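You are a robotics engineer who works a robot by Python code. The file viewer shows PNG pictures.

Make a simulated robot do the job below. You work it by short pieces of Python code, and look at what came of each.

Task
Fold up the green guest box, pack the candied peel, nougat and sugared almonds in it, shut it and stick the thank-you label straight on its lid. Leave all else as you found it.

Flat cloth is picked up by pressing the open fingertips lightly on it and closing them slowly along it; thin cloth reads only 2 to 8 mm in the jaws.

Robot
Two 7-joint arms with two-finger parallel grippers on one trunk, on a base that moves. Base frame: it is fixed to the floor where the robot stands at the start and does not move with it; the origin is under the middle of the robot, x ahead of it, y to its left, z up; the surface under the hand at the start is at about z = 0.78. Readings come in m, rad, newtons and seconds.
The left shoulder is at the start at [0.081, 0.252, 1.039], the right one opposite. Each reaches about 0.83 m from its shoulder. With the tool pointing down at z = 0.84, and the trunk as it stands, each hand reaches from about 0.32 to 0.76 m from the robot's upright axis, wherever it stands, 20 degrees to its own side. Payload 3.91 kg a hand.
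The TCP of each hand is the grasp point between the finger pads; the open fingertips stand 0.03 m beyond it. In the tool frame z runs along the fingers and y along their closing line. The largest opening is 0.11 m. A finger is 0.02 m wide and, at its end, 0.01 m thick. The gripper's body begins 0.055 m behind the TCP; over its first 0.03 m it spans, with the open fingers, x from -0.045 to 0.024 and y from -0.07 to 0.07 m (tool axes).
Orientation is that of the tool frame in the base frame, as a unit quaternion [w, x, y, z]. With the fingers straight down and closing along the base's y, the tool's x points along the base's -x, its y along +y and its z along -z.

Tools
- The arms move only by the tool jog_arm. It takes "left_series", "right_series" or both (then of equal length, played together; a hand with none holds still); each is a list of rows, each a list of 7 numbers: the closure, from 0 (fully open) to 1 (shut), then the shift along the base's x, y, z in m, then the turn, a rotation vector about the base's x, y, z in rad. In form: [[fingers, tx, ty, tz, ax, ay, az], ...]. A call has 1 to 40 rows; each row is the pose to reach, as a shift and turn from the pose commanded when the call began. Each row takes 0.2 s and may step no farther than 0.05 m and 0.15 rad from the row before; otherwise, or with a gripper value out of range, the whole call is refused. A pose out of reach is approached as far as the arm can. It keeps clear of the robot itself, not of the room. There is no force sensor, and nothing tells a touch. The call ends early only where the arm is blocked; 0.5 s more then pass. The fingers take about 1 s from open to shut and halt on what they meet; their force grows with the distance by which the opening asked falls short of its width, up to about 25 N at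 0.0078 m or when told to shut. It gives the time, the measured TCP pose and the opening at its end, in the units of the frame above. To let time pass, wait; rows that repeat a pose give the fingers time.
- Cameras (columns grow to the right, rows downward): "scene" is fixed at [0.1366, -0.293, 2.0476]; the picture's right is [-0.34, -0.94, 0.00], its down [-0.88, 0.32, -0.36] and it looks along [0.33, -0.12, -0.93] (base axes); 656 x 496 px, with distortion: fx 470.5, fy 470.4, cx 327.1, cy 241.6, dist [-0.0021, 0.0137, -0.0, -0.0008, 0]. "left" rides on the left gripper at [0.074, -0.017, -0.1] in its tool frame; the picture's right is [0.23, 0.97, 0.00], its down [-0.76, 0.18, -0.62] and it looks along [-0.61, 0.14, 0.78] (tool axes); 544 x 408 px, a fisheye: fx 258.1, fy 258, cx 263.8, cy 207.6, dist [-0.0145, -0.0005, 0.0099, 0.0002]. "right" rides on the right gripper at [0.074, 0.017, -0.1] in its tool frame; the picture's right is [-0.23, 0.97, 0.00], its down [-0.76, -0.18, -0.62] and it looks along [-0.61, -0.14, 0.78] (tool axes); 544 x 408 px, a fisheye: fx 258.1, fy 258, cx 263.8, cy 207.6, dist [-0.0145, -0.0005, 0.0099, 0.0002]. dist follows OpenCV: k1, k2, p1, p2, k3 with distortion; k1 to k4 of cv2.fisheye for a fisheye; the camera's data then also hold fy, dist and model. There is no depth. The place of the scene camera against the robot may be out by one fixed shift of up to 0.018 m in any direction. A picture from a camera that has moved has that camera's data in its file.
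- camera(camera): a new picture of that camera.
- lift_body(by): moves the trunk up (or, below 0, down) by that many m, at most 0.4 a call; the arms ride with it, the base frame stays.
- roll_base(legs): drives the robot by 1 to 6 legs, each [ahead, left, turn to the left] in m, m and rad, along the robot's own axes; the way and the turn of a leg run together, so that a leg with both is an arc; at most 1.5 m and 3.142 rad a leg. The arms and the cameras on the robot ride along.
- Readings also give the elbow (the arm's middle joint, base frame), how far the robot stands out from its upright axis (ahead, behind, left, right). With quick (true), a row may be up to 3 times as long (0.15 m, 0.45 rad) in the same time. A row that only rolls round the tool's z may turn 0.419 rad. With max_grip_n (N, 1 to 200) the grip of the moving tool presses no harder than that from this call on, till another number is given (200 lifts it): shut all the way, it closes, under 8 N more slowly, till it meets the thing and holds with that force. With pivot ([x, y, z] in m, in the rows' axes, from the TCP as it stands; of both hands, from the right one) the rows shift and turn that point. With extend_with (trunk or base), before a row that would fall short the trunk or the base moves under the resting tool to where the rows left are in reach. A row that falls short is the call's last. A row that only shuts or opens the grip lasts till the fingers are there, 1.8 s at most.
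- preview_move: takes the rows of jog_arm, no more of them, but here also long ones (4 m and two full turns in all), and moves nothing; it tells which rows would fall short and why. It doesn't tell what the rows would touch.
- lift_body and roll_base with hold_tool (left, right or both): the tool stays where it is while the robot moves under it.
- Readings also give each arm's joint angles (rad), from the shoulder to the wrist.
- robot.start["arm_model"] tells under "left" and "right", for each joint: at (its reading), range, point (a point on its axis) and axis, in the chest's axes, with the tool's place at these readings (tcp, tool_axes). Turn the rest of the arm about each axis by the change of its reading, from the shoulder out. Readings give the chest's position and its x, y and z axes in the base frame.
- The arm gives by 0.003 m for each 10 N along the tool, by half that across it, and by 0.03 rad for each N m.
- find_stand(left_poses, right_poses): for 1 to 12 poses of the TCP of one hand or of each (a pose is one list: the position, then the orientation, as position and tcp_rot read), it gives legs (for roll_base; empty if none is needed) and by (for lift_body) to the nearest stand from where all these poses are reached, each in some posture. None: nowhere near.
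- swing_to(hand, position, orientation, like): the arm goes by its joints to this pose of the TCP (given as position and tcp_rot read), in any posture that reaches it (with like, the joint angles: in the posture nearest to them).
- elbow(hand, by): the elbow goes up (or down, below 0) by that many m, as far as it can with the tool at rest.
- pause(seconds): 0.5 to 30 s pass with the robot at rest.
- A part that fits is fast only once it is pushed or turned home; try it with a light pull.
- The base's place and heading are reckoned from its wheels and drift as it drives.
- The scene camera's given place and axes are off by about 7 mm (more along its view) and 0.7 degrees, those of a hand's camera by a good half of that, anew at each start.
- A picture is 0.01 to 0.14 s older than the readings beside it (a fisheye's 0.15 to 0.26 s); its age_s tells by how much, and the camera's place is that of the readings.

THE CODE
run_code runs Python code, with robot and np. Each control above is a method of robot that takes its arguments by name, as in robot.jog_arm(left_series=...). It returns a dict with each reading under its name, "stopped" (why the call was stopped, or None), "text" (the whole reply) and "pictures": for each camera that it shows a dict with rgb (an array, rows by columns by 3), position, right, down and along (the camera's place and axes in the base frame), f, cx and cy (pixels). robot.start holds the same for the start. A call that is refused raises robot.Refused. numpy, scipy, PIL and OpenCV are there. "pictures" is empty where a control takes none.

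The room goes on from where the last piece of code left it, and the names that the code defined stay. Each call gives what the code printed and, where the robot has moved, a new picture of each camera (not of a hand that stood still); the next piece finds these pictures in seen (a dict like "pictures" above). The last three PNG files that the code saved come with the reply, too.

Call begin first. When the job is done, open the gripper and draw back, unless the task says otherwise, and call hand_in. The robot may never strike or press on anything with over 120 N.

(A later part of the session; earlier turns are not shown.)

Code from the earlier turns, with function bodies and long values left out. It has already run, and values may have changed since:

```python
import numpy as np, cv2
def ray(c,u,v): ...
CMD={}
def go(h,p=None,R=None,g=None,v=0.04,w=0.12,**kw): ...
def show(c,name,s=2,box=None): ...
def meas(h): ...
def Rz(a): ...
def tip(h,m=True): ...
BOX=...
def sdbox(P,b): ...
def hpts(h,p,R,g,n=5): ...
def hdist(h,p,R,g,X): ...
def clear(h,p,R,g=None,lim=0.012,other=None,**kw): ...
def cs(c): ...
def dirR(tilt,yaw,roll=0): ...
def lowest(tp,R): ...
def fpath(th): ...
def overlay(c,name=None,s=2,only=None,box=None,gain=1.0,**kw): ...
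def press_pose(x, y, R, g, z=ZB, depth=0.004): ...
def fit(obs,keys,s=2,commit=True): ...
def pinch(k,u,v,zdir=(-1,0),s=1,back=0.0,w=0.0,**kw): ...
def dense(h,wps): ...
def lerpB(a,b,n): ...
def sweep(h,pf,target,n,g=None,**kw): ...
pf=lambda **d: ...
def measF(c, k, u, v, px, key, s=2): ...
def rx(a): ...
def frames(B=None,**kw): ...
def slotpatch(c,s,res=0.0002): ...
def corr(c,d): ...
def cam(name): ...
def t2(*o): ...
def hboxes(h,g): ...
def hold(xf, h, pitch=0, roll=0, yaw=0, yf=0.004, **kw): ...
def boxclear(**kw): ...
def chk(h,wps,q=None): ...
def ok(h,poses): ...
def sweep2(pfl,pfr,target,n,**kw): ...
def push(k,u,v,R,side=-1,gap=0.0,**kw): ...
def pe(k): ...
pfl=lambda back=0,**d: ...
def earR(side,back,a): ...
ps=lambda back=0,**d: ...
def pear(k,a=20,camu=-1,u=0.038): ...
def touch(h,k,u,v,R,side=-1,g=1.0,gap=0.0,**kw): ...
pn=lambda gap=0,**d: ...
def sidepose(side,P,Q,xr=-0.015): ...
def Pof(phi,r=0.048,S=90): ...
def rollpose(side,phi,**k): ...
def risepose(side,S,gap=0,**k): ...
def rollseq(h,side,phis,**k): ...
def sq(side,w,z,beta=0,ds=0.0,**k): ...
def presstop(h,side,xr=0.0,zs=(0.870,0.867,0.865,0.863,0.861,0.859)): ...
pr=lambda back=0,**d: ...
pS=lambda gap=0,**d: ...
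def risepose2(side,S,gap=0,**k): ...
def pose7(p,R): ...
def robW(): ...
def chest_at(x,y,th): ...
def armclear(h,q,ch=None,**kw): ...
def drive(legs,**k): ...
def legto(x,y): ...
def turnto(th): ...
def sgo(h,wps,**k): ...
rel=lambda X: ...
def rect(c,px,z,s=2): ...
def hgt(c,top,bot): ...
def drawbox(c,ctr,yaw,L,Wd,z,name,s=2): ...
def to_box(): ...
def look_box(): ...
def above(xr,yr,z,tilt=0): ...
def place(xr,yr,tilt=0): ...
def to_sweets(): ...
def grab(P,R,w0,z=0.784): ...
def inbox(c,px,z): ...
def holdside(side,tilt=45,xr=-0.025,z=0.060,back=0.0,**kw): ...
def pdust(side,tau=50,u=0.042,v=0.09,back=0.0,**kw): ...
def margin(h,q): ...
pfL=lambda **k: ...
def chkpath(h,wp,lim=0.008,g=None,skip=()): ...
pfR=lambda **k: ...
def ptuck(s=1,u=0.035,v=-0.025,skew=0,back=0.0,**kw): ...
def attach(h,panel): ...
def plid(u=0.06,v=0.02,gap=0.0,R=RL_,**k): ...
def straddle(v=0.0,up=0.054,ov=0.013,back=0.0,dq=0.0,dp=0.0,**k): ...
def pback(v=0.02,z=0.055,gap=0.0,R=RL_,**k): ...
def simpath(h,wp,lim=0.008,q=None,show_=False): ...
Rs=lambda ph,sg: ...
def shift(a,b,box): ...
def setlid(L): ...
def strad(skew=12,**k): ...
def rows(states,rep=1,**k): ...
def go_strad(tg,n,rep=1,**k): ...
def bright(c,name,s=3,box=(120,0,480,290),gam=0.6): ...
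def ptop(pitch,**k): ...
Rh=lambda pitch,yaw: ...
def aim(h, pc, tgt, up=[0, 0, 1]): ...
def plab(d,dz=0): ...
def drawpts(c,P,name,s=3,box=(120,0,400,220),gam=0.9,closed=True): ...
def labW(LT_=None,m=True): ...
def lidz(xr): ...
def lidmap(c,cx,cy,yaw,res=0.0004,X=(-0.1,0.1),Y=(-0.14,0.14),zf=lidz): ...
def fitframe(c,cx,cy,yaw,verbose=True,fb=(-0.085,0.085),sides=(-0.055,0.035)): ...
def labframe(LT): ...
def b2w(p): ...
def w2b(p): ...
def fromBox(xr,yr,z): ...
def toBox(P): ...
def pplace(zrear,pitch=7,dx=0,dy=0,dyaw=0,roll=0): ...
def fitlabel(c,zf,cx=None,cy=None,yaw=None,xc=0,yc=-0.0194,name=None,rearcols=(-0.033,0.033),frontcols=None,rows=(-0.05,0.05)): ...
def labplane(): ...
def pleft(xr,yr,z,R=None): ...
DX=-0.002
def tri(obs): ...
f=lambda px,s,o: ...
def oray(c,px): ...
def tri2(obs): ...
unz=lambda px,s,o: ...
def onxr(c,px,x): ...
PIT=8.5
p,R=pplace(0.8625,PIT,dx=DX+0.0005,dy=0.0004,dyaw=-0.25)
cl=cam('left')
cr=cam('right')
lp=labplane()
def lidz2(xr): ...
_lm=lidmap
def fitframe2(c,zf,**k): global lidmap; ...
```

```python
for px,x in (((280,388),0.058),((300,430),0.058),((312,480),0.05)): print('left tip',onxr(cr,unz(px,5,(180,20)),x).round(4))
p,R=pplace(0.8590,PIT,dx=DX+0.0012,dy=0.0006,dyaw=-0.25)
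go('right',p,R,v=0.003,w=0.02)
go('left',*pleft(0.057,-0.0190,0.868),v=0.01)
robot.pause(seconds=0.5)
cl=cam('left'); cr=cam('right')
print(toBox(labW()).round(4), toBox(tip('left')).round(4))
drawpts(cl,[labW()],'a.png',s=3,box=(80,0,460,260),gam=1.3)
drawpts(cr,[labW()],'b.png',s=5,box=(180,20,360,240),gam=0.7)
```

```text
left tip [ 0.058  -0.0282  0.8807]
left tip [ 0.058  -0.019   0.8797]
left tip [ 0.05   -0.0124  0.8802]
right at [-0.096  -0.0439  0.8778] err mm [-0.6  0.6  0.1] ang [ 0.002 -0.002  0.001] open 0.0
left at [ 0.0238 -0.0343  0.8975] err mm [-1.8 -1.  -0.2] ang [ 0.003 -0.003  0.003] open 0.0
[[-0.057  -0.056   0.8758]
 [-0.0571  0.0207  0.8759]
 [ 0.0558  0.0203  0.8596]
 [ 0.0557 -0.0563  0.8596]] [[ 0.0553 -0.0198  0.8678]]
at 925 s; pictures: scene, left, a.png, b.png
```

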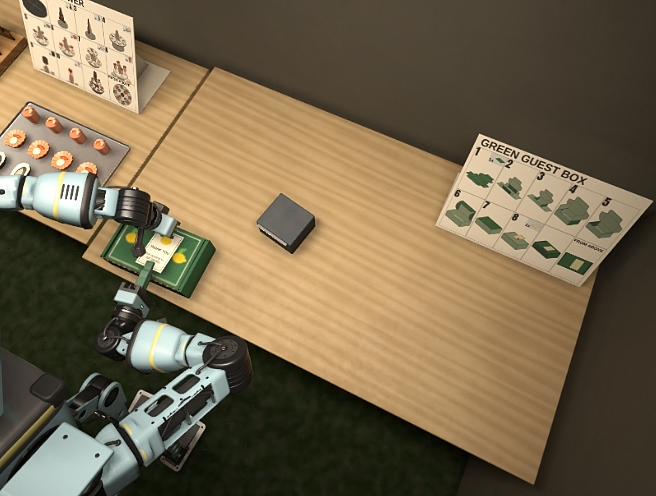

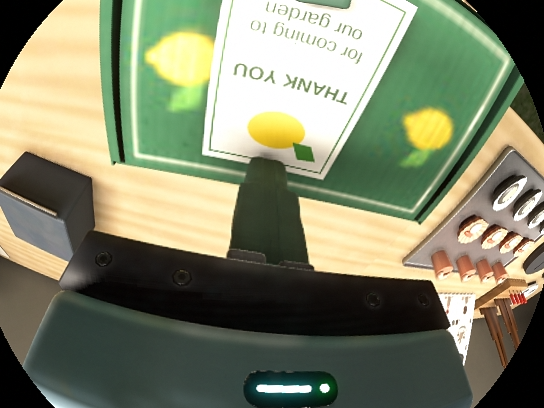

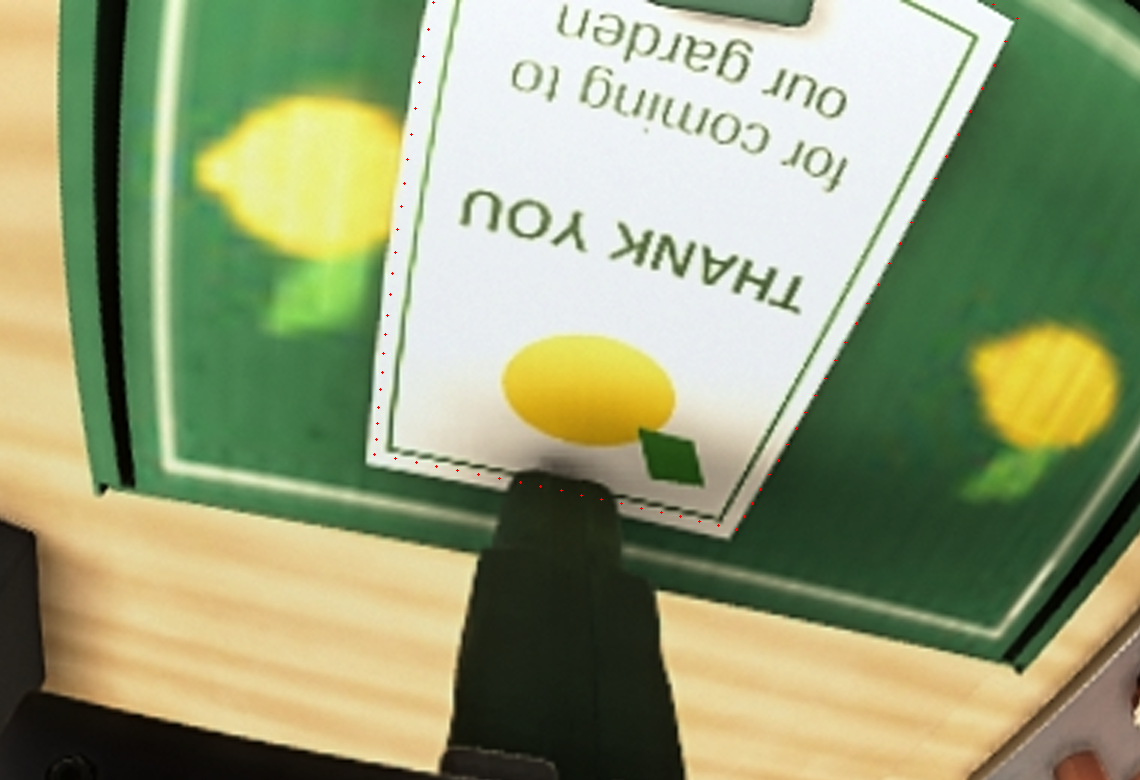

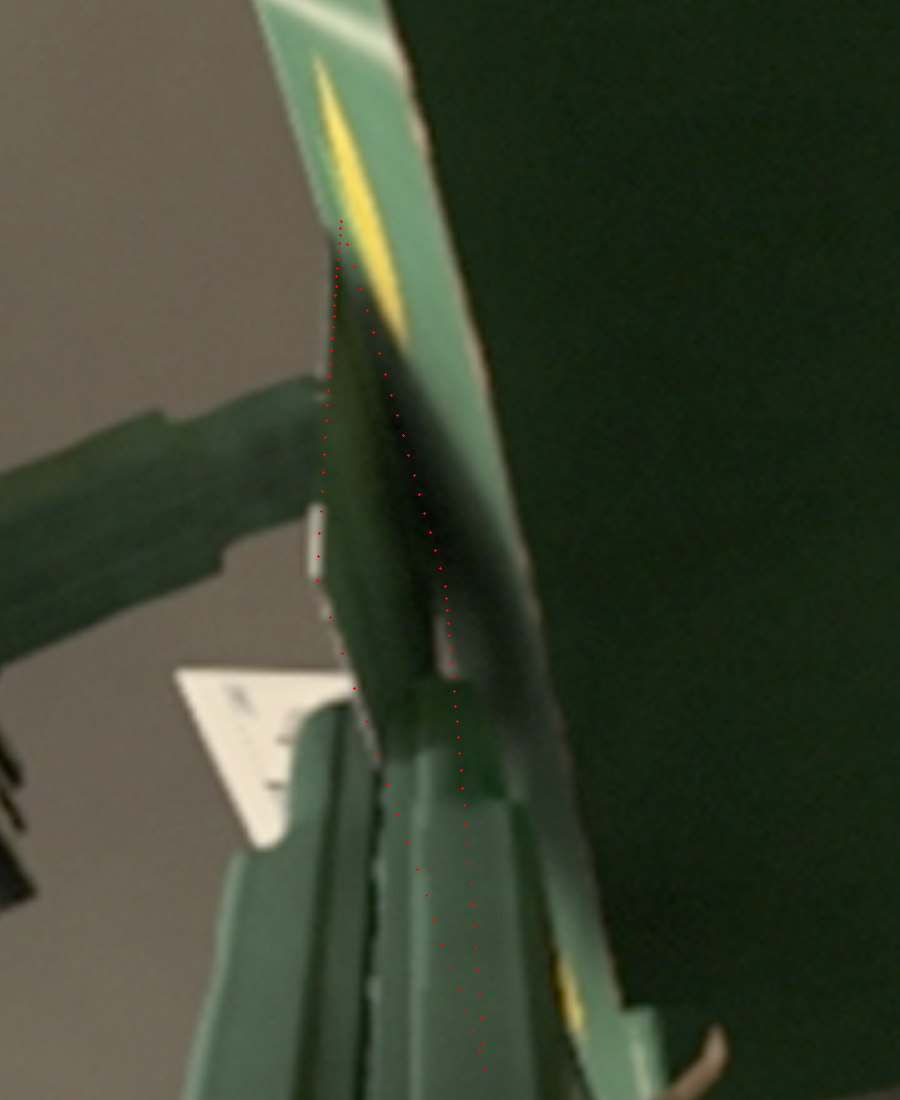

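```python
for z in (0.8645,0.863,0.8615,0.860):
    go('left',*pleft(0.058,-0.0190,z),v=0.004)
    print(z,toBox(tip('left')).round(4),toBox(labW())[2].round(4))
robot.pause(seconds=0.5)
cl=cam('left'); cr=cam('right')
print(toBox(labW()).round(4), toBox(tip('left')).round(4))
drawpts(cl,[labW()],'a.png',s=3,box=(80,0,460,260),gam=1.3)
drawpts(cr,[labW()],'b.png',s=5,box=(180,20,360,240),gam=0.6)
```

```text
left at [ 0.0266 -0.0348  0.8946] err mm [-0.  -1.6  0.4] ang [ 0.003 -0.003  0.003] open 0.0
0.8645 [[ 0.058  -0.0205  0.8649]] [0.0556 0.0206 0.8591]
left at [ 0.0261 -0.0344  0.8932] err mm [-0.5 -1.2  0.5] ang [ 0.004 -0.005  0.004] open 0.0
0.863 [[ 0.0576 -0.02    0.8635]] [0.0556 0.0206 0.8591]
left at [ 0.026  -0.0344  0.893 ] err mm [-0.6 -1.2  1.8] ang [ 0.004 -0.005  0.004] open 0.0
0.8615 [[ 0.0575 -0.0201  0.8633]] [0.0557 0.0202 0.8591]
left at [ 0.026  -0.0344  0.8929] err mm [-0.6 -1.2  3.2] ang [ 0.004 -0.005  0.004] open 0.0
0.86 [[ 0.0575 -0.0201  0.8632]] [0.0557 0.0202 0.8591]
[[-0.057  -0.056   0.8762]
 [-0.0571  0.0207  0.8764]
 [ 0.0557  0.0202  0.8591]
 [ 0.0555 -0.0564  0.859 ]] [[ 0.0575 -0.0201  0.8632]]
at 927 s; pictures: scene, left, a.png, b.png
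```

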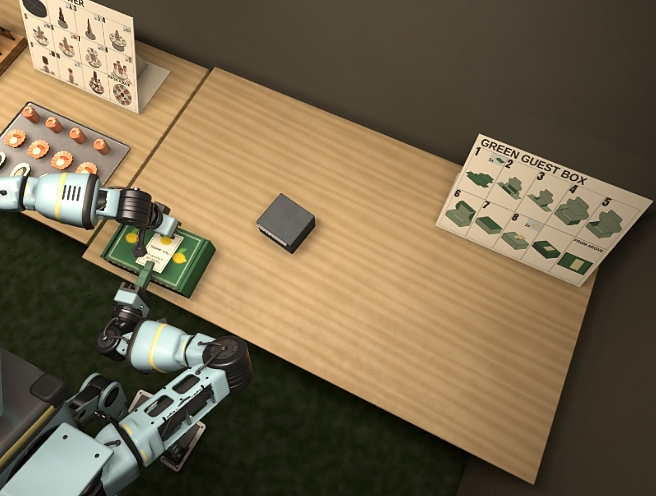

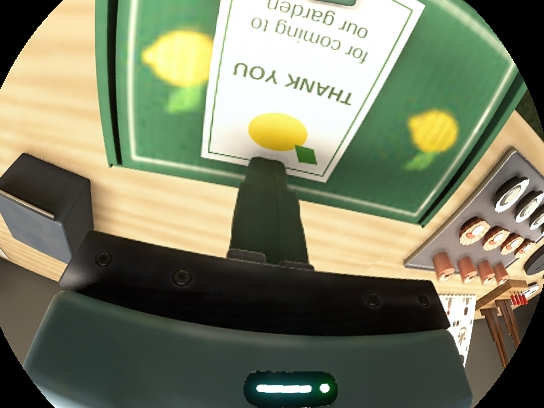

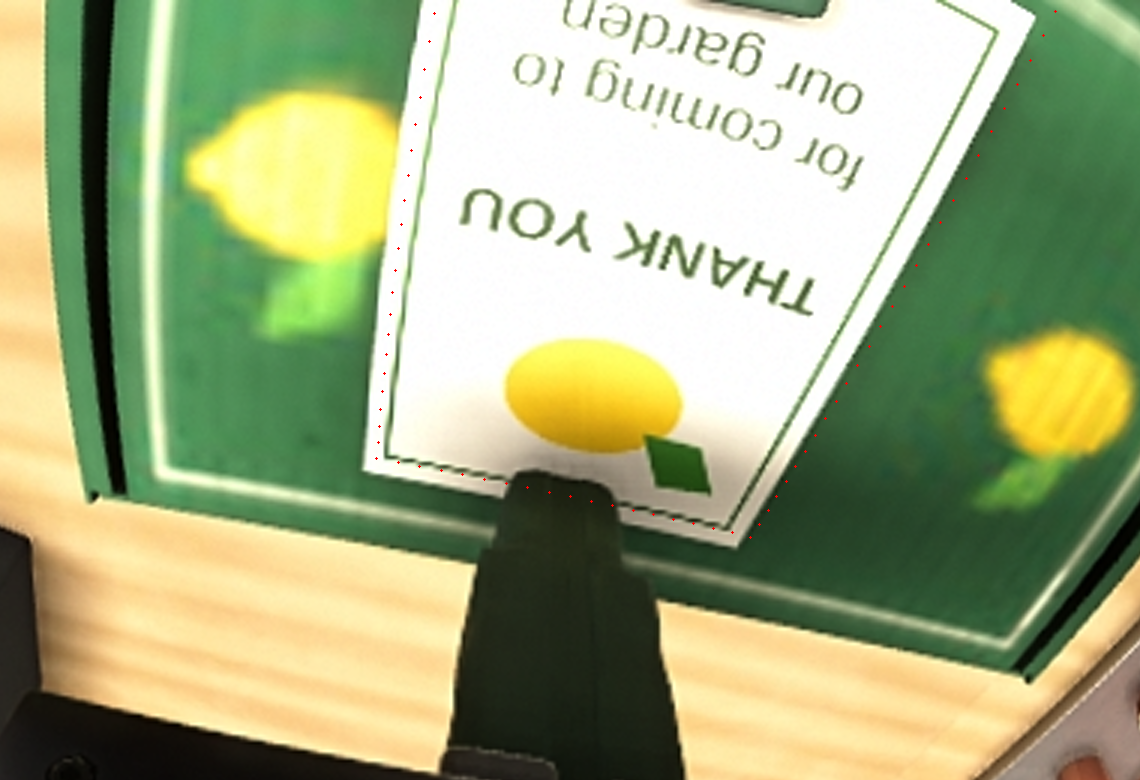

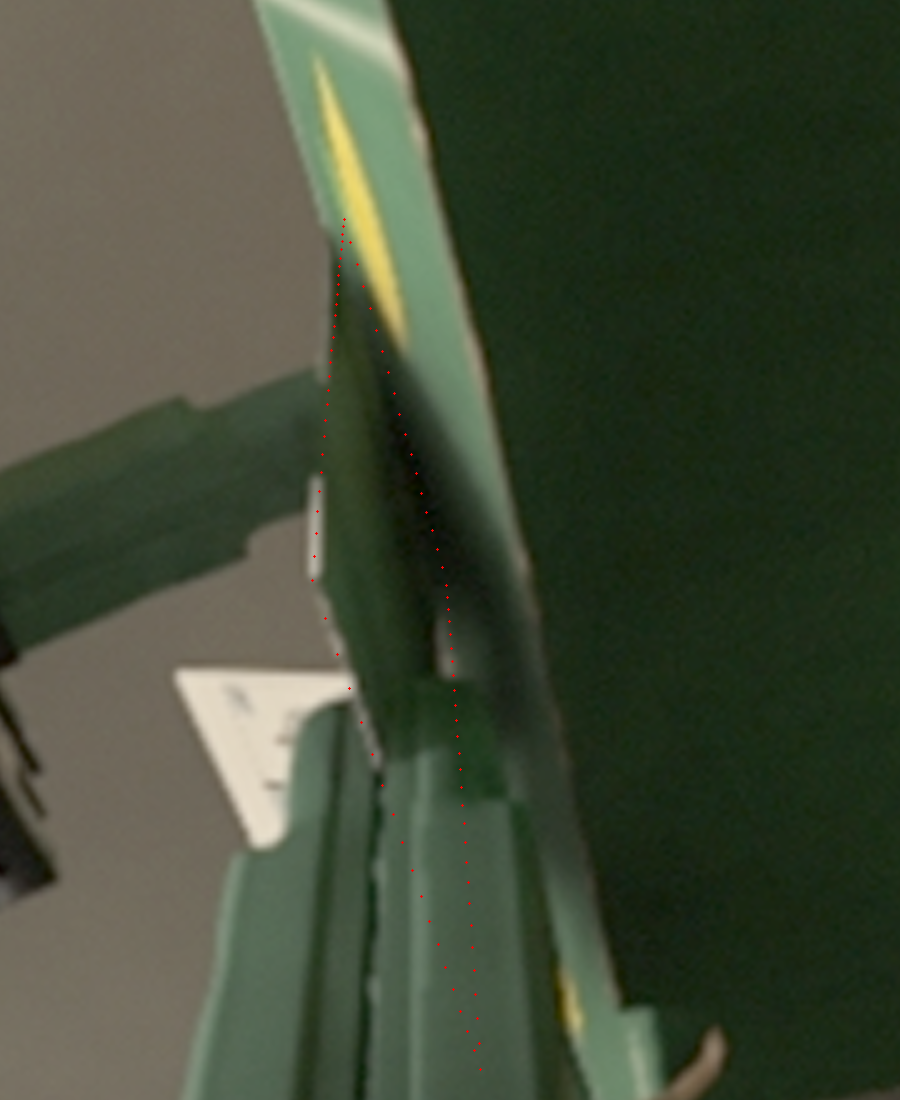

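```python
go('right',g=1-0.005/0.11)
robot.pause(seconds=0.6)
cl=cam('left'); cr=cam('right')
print(toBox(labW()).round(4), toBox(tip('left')).round(4))
drawpts(cl,[labW()],'a.png',s=3,box=(80,0,460,260),gam=1.3)
drawpts(cr,[labW()],'b.png',s=5,box=(180,20,360,240),gam=0.6)
```

```text
right at [-0.0967 -0.0452  0.8772] err mm [-1.3 -0.7 -0.5] ang [ 0.002  0.004 -0.   ] open 0.0039
[[-0.0578 -0.0573  0.8753]
 [-0.0579  0.0194  0.8755]
 [ 0.0549  0.0189  0.8582]
 [ 0.0547 -0.0577  0.8581]] [[ 0.0574 -0.0201  0.863 ]]
at 928 s; pictures: scene, right, a.png, b.png
```

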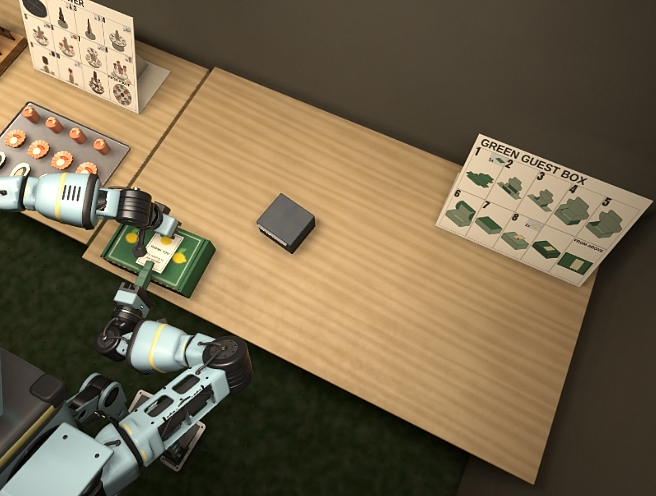

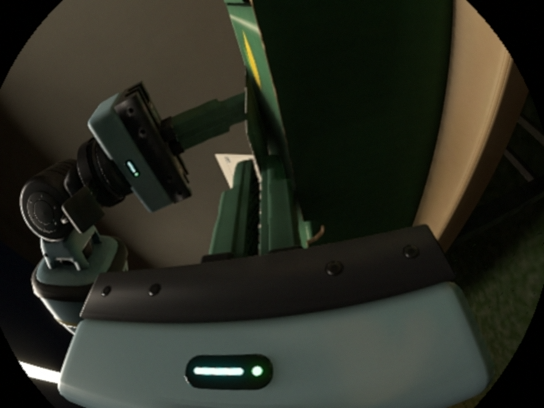

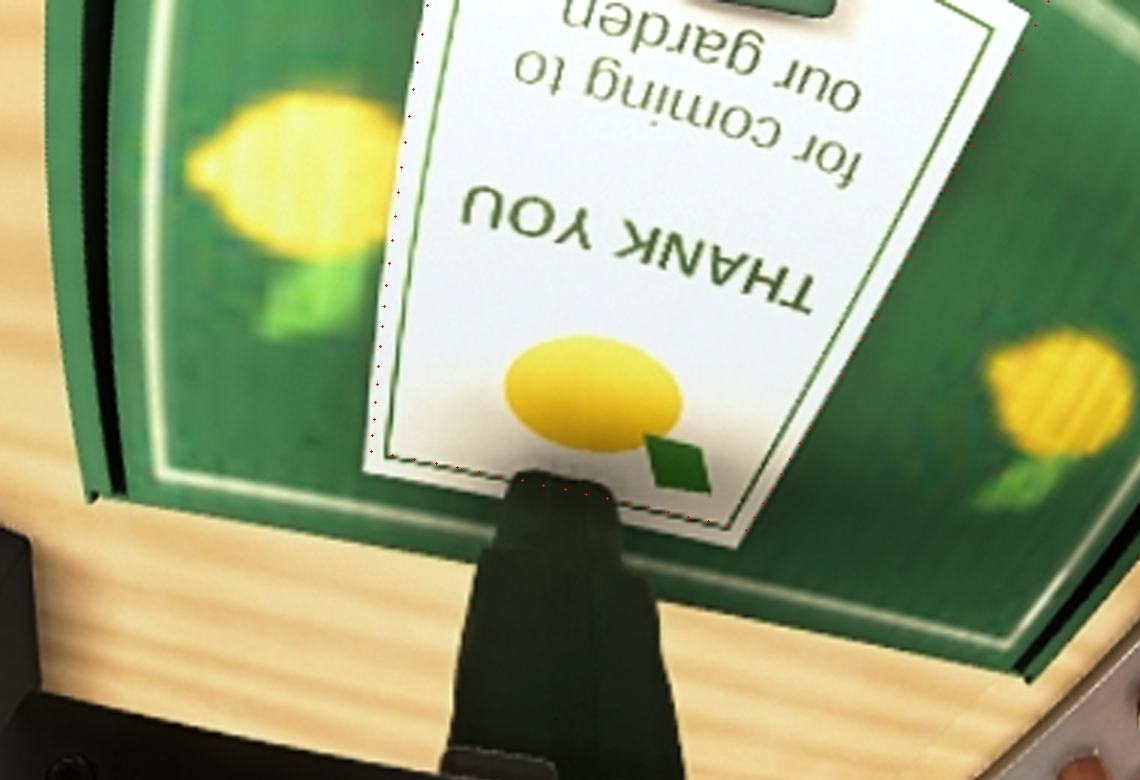

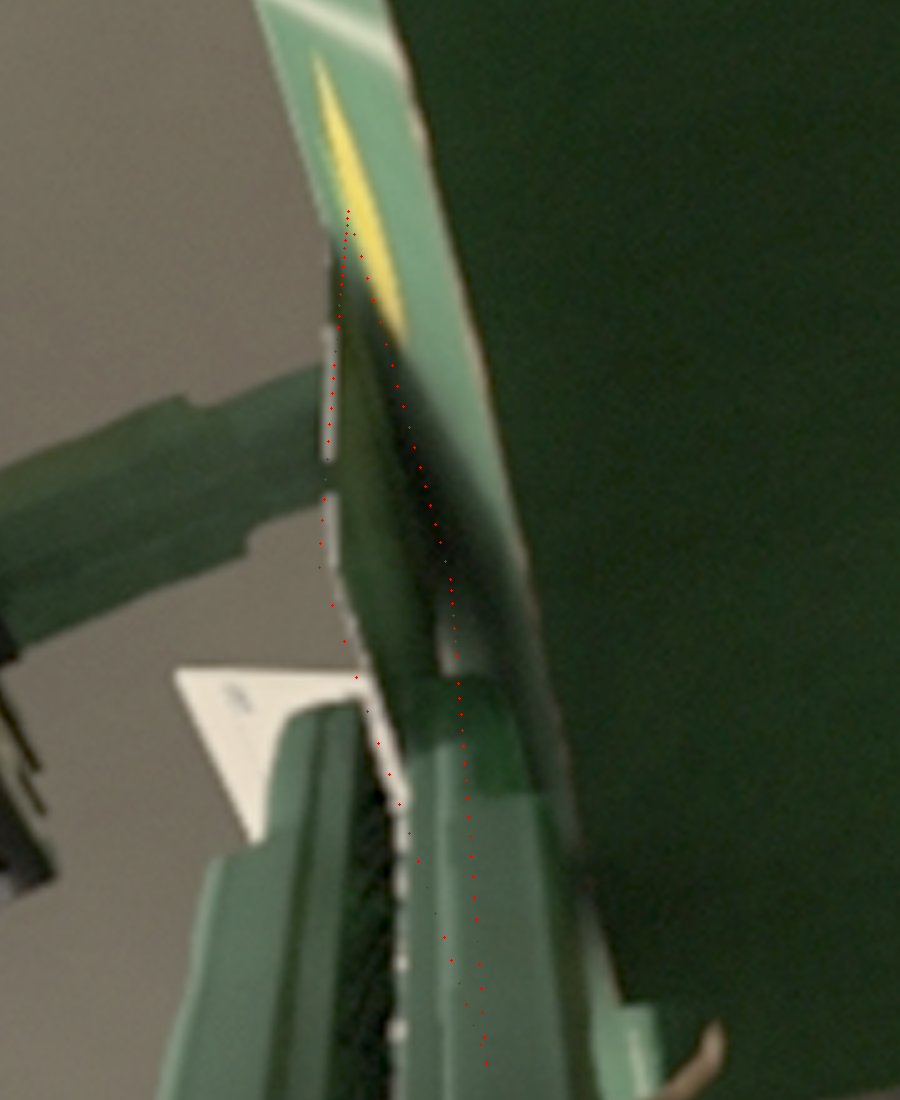

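```python
p0,R0_=CMD['right']; back=Rz(BOX['yaw']).apply([-np.cos(np.radians(PIT)),0,np.sin(np.radians(PIT))])
go('right',p0+0.010*back,R0_,v=0.004)
c1=cam('left'); bright(c1,'c.png',3,(80,0,460,260),1.3)
go('right',p0+0.026*back,R0_,v=0.004)
robot.pause(seconds=0.5)
cl=cam('left'); cr=cam('right')
print(toBox(tip('left')).round(4))
bright(cl,'a.png',s=3,box=(80,0,460,260),gam=1.3)
bright(cr,'b.png',s=5,box=(180,20,360,240),gam=0.6)
```

```text
right at [-0.1048 -0.0451  0.8781] err mm [ 0.5 -0.2 -1.1] ang [ 0.002  0.004 -0.   ] open 0.0039
right at [-0.1218 -0.0458  0.8817] err mm [-0.7 -0.2  0.2] ang [ 0.002  0.004 -0.   ] open 0.0038
[[ 0.058  -0.0191  0.8622]]
at 931 s; pictures: scene, right, c.png, a.png, b.png
```

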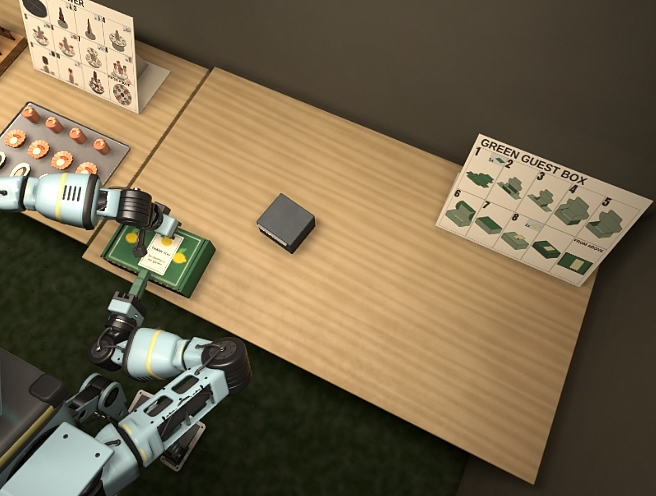

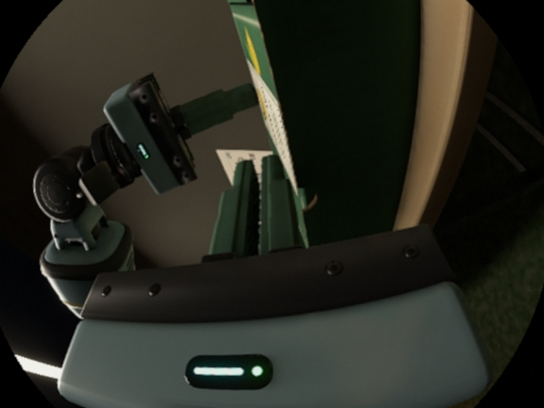

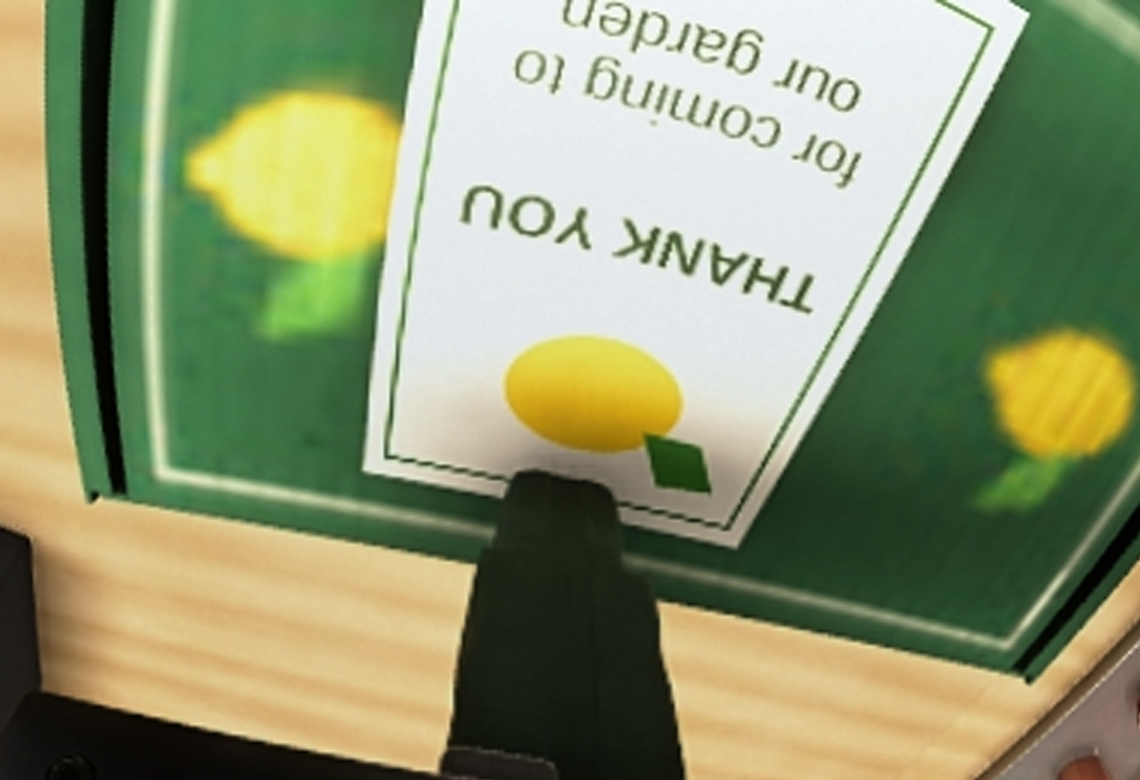

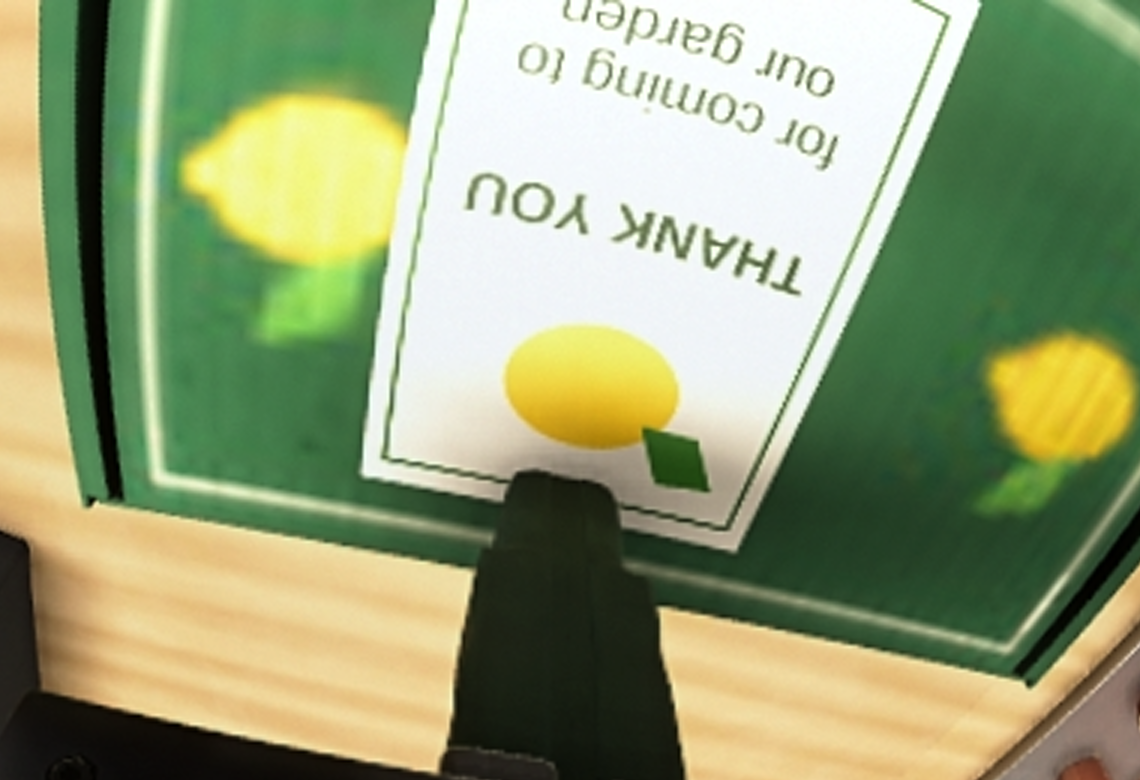

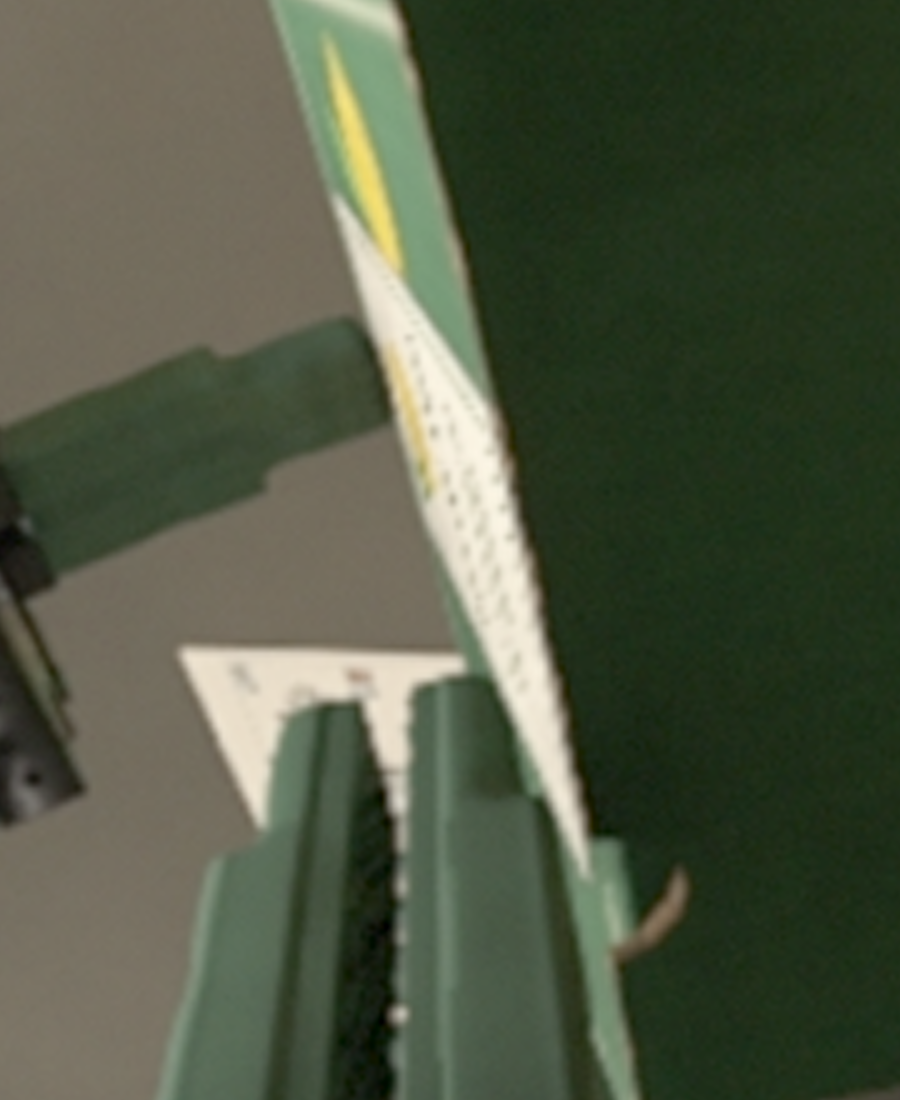

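```python
p0,R0_=CMD['right']
go('right',p0+np.array([0,0,0.012]),R0_,v=0.01)
go('right',p0+np.array([-0.012,-0.03,0.03]),R0_,v=0.02)
go('left',*pleft(0.058,-0.0190,0.872),v=0.006)
sgo('left',[(np.array([-0.01,-0.025,0.96]),dirR(0,-5),0.0)],v=0.03)
robot.pause(seconds=0.5)
cl=cam('left'); cr=cam('right')
_=fitframe2(cl,lidz,fb=(0.03,0.09),sides=(-0.05,0.02))
r=fitlabel(cl,lambda x:lidz(x)+0.0005,name='a.png')
bright(cr,'b.png',s=3,box=(120,0,420,260),gam=0.7)
```

```text
right at [-0.1218 -0.0463  0.8922] err mm [-0.7 -0.6 -1.3] ang [ 0.002  0.004 -0.   ] open 0.0038
right at [-0.1353 -0.0767  0.9102] err mm [-2.1 -1.1 -1.3] ang [0.    0.004 0.001] open 0.0038
left at [ 0.0273 -0.0334  0.9017] err mm [ 0.7 -0.2 -0. ] ang [ 0.005 -0.003  0.004] open 0.0
left at [-0.011  -0.0251  0.9606] err mm [-1.  -0.1  0.6] ang [ 0.003 -0.003  0.002] open 0.1095
back [ 0.0672 -0.4083  0.     25.    ]
front [-0.0662 -0.1666  0.     30.    ]
left [ 0.1028 -0.8836  0.     35.    ]
right [-0.1013 -0.044   0.     35.    ]
left [ 0.0194 -0.7263 97.    ]
right [-0.0574 -0.1697 95.    ]
rear [ 0.058  -0.3492 66.    ]
front [-0.0564 -0.1376 68.    ]
at 935 s; pictures: scene, right, left, a.png, b.png
```

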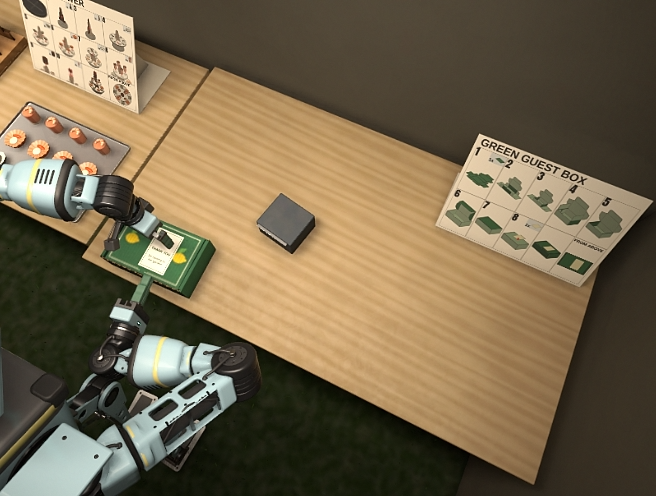

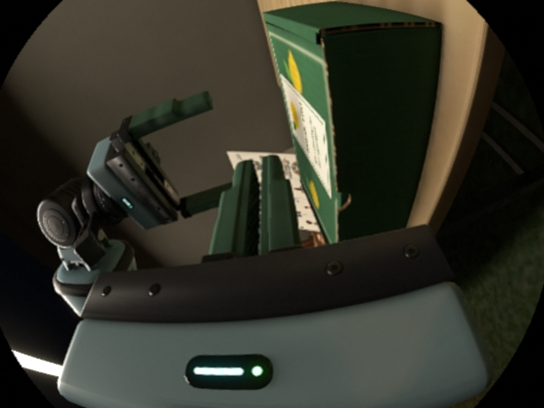

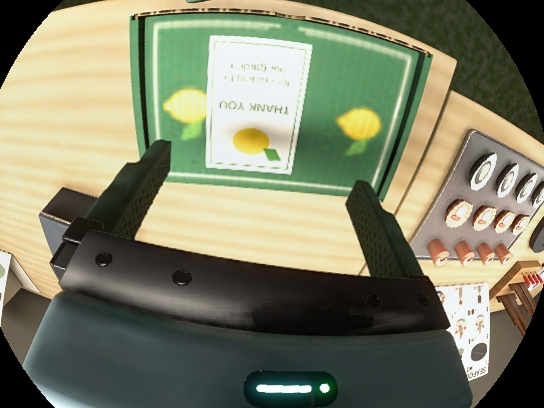

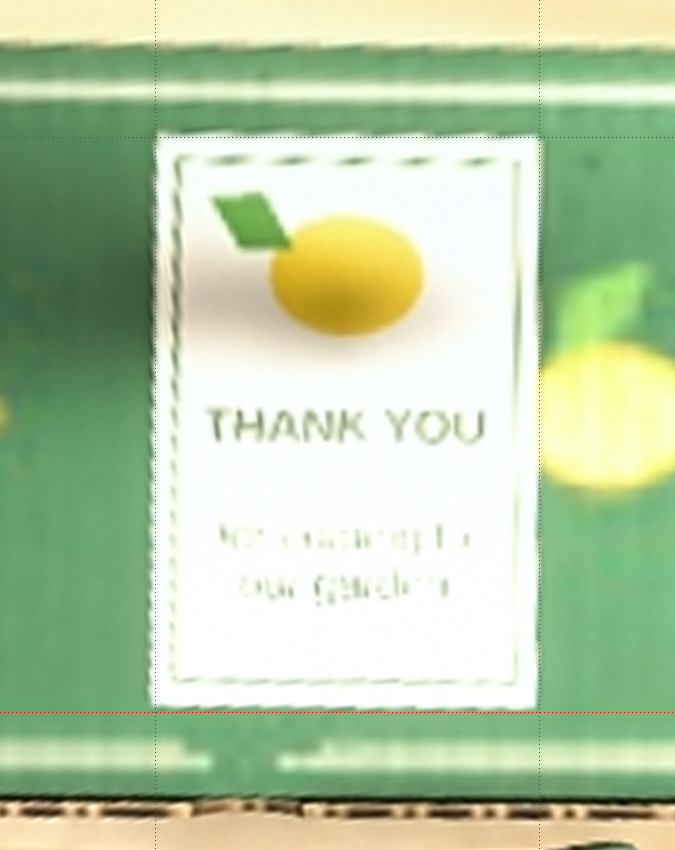

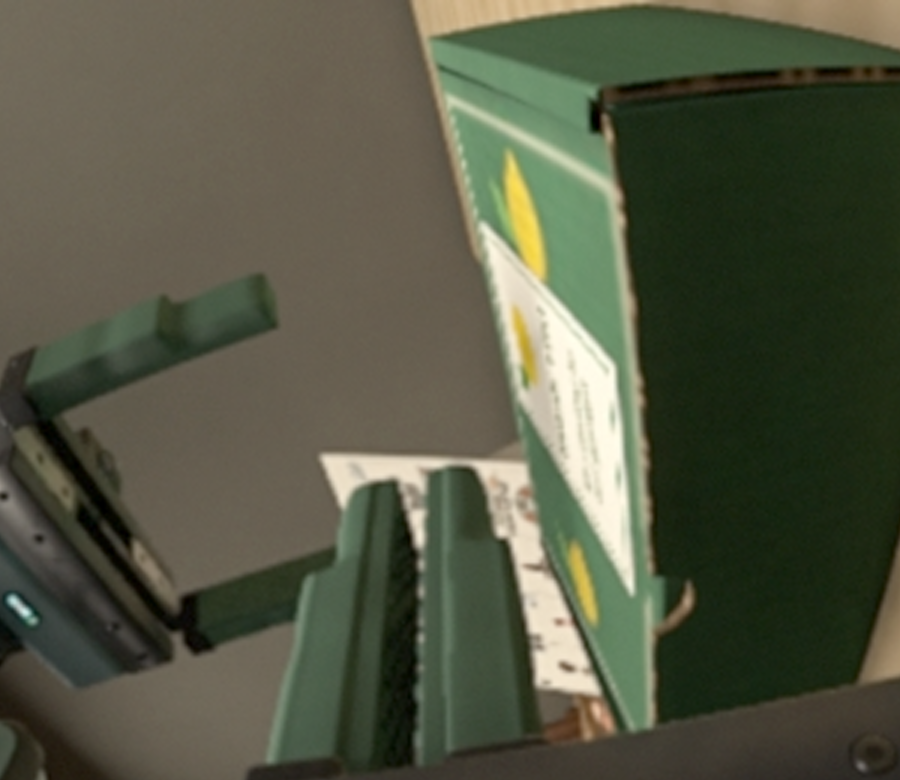

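```python
p0,R0_=CMD['right']
sgo('right',[(np.array([-0.13,-0.15,0.925]),R0_)],v=0.03)
RV=dirR(2,BOX['yaw'])
simpath('left',[(*pleft(0,-0.0194,0.875,RV),1.0),(*pleft(-0.042,0.004,0.865,RV),1.0),(*pleft(-0.042,-0.043,0.865,RV),1.0),(*pleft(0.042,-0.043,0.865,RV),1.0)],lim=0.002)
sgo('left',[(*pleft(0,-0.0194,0.885,RV),1.0)],v=0.03)
def press(xr,yr,z0,zmin,over=0.0024,step=0.0012):
    go('left',*pleft(xr,yr,z0+0.003,RV),v=0.015)
    z=z0; log=[]
    while z>=zmin-1e-6:
        go('left',*pleft(xr,yr,z,RV),v=0.005); zm=tip('left')[2]; log.append((round(z,4),round(zm,4)))
        if zm-z>over: break
        z-=step
    return log
import io,contextlib
with contextlib.redirect_stdout(io.StringIO()): lg=press(0,-0.0194,0.862,0.854)
print(lg)
robot.pause(seconds=1.0)
cl=cam('left'); cr=cam('right')
print(toBox(tip('left')))
bright(cr,'b.png',s=3,box=(120,0,420,260),gam=0.7)
```

```text
right at [-0.1298 -0.1513  0.9246] err mm [ 0.2 -1.3 -0.4] ang [0.004 0.003 0.002] open 0.0038
worst joint margin 0.44
left at [-0.0284 -0.0365  0.9154] err mm [-0.2 -0.5  0.4] ang [-0.     0.003  0.001] open 0.0286
[(0.862, np.float64(0.8628)), (0.8608, np.float64(0.8614)), (0.8596, np.float64(0.8592)), (0.8584, np.float64(0.8589)), (0.8572, np.float64(0.8588)), (0.856, np.float64(0.8587))]
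[[ 0.0003 -0.0198  0.8587]]
at 941 s; pictures: scene, right, left, b.png
```

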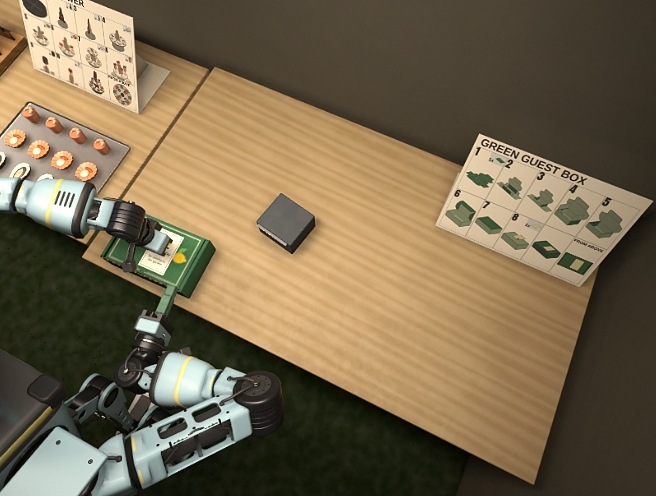

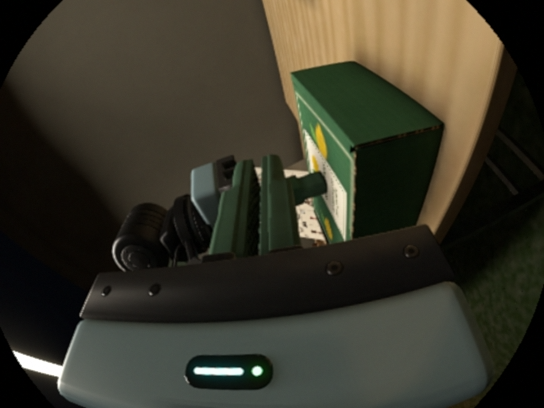

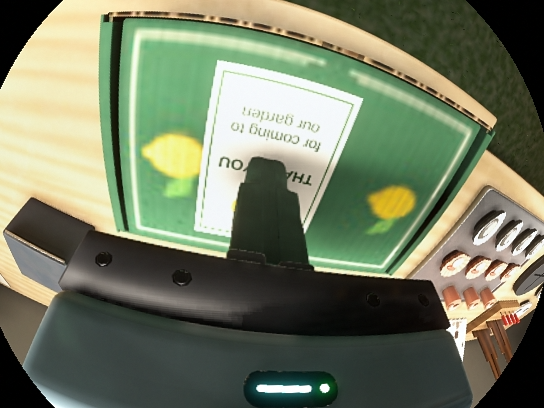

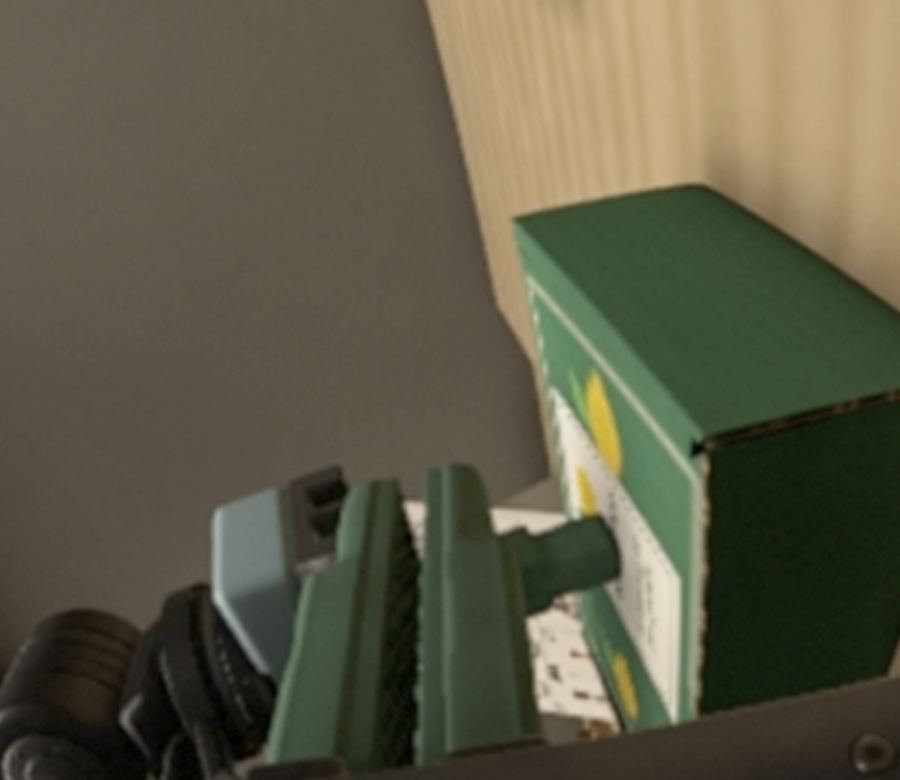

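```python
last=(0,-0.0194)
for xr,yr in ((-0.042,0.005),(-0.042,-0.044),(0.042,-0.044),(0.042,0.005)):
    with contextlib.redirect_stdout(io.StringIO()):
        go('left',*pleft(*last,0.872,RV),v=0.008)
        go('left',*pleft(xr,yr,0.872,RV),v=0.03)
        zc=0.8589+0.05*xr
        lg=press(xr,yr,zc+0.0012,zc-0.004,over=0.002)
        robot.pause(seconds=0.8)
    print((xr,yr),[(float(a),float(b)) for a,b in lg]); last=(xr,yr)
go('left',*pleft(*last,0.875,RV),v=0.008)
sgo('left',[(np.array([-0.01,-0.025,0.96]),dirR(0,-5),0.0)],v=0.03)
robot.pause(seconds=0.5)
cl=cam('left'); cr=cam('right')
_=fitframe2(cl,lidz,fb=(0.03,0.09),sides=(-0.05,0.02))
r=fitlabel(cl,lambda x:lidz(x)+0.0005)
show(cl,'a.png',2)
bright(cr,'b.png',s=4,box=(240,30,470,260),gam=0.7)
```

```text
(-0.042, 0.005) [(0.858, 0.8583), (0.8568, 0.8582), (0.8556, 0.8581)]
(-0.042, -0.044) [(0.858, 0.8582), (0.8568, 0.8579), (0.8556, 0.8578)]
(0.042, -0.044) [(0.8622, 0.8629), (0.861, 0.861), (0.8598, 0.8603), (0.8586, 0.8602), (0.8574, 0.8601)]
(0.042, 0.005) [(0.8622, 0.8605), (0.861, 0.8605), (0.8598, 0.8604), (0.8586, 0.8603), (0.8574, 0.8602)]
left at [ 0.0125 -0.0107  0.9046] err mm [-0.2 -0.9 -0.4] ang [ 0.001 -0.001  0.005] open 0.0
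left at [-0.0098 -0.025   0.9594] err mm [ 0.2 -0.  -0.6] ang [ 0.003 -0.003  0.002] open 0.1098
back [ 0.0655 -0.2777  0.0001 25.    ]
front [-0.0677 -0.1702  0.     30.    ]
left [ 0.1019 -0.9596  0.     35.    ]
right [-0.102   0.0245  0.     35.    ]
left [ 0.0186 -0.7261 98.    ]
right [-0.0581 -0.2481 96.    ]
rear [ 0.0566 -0.0081  9.    ]
front [-0.0579 -0.3347 66.    ]
at 964 s; pictures: scene, left, a.png, b.png
```

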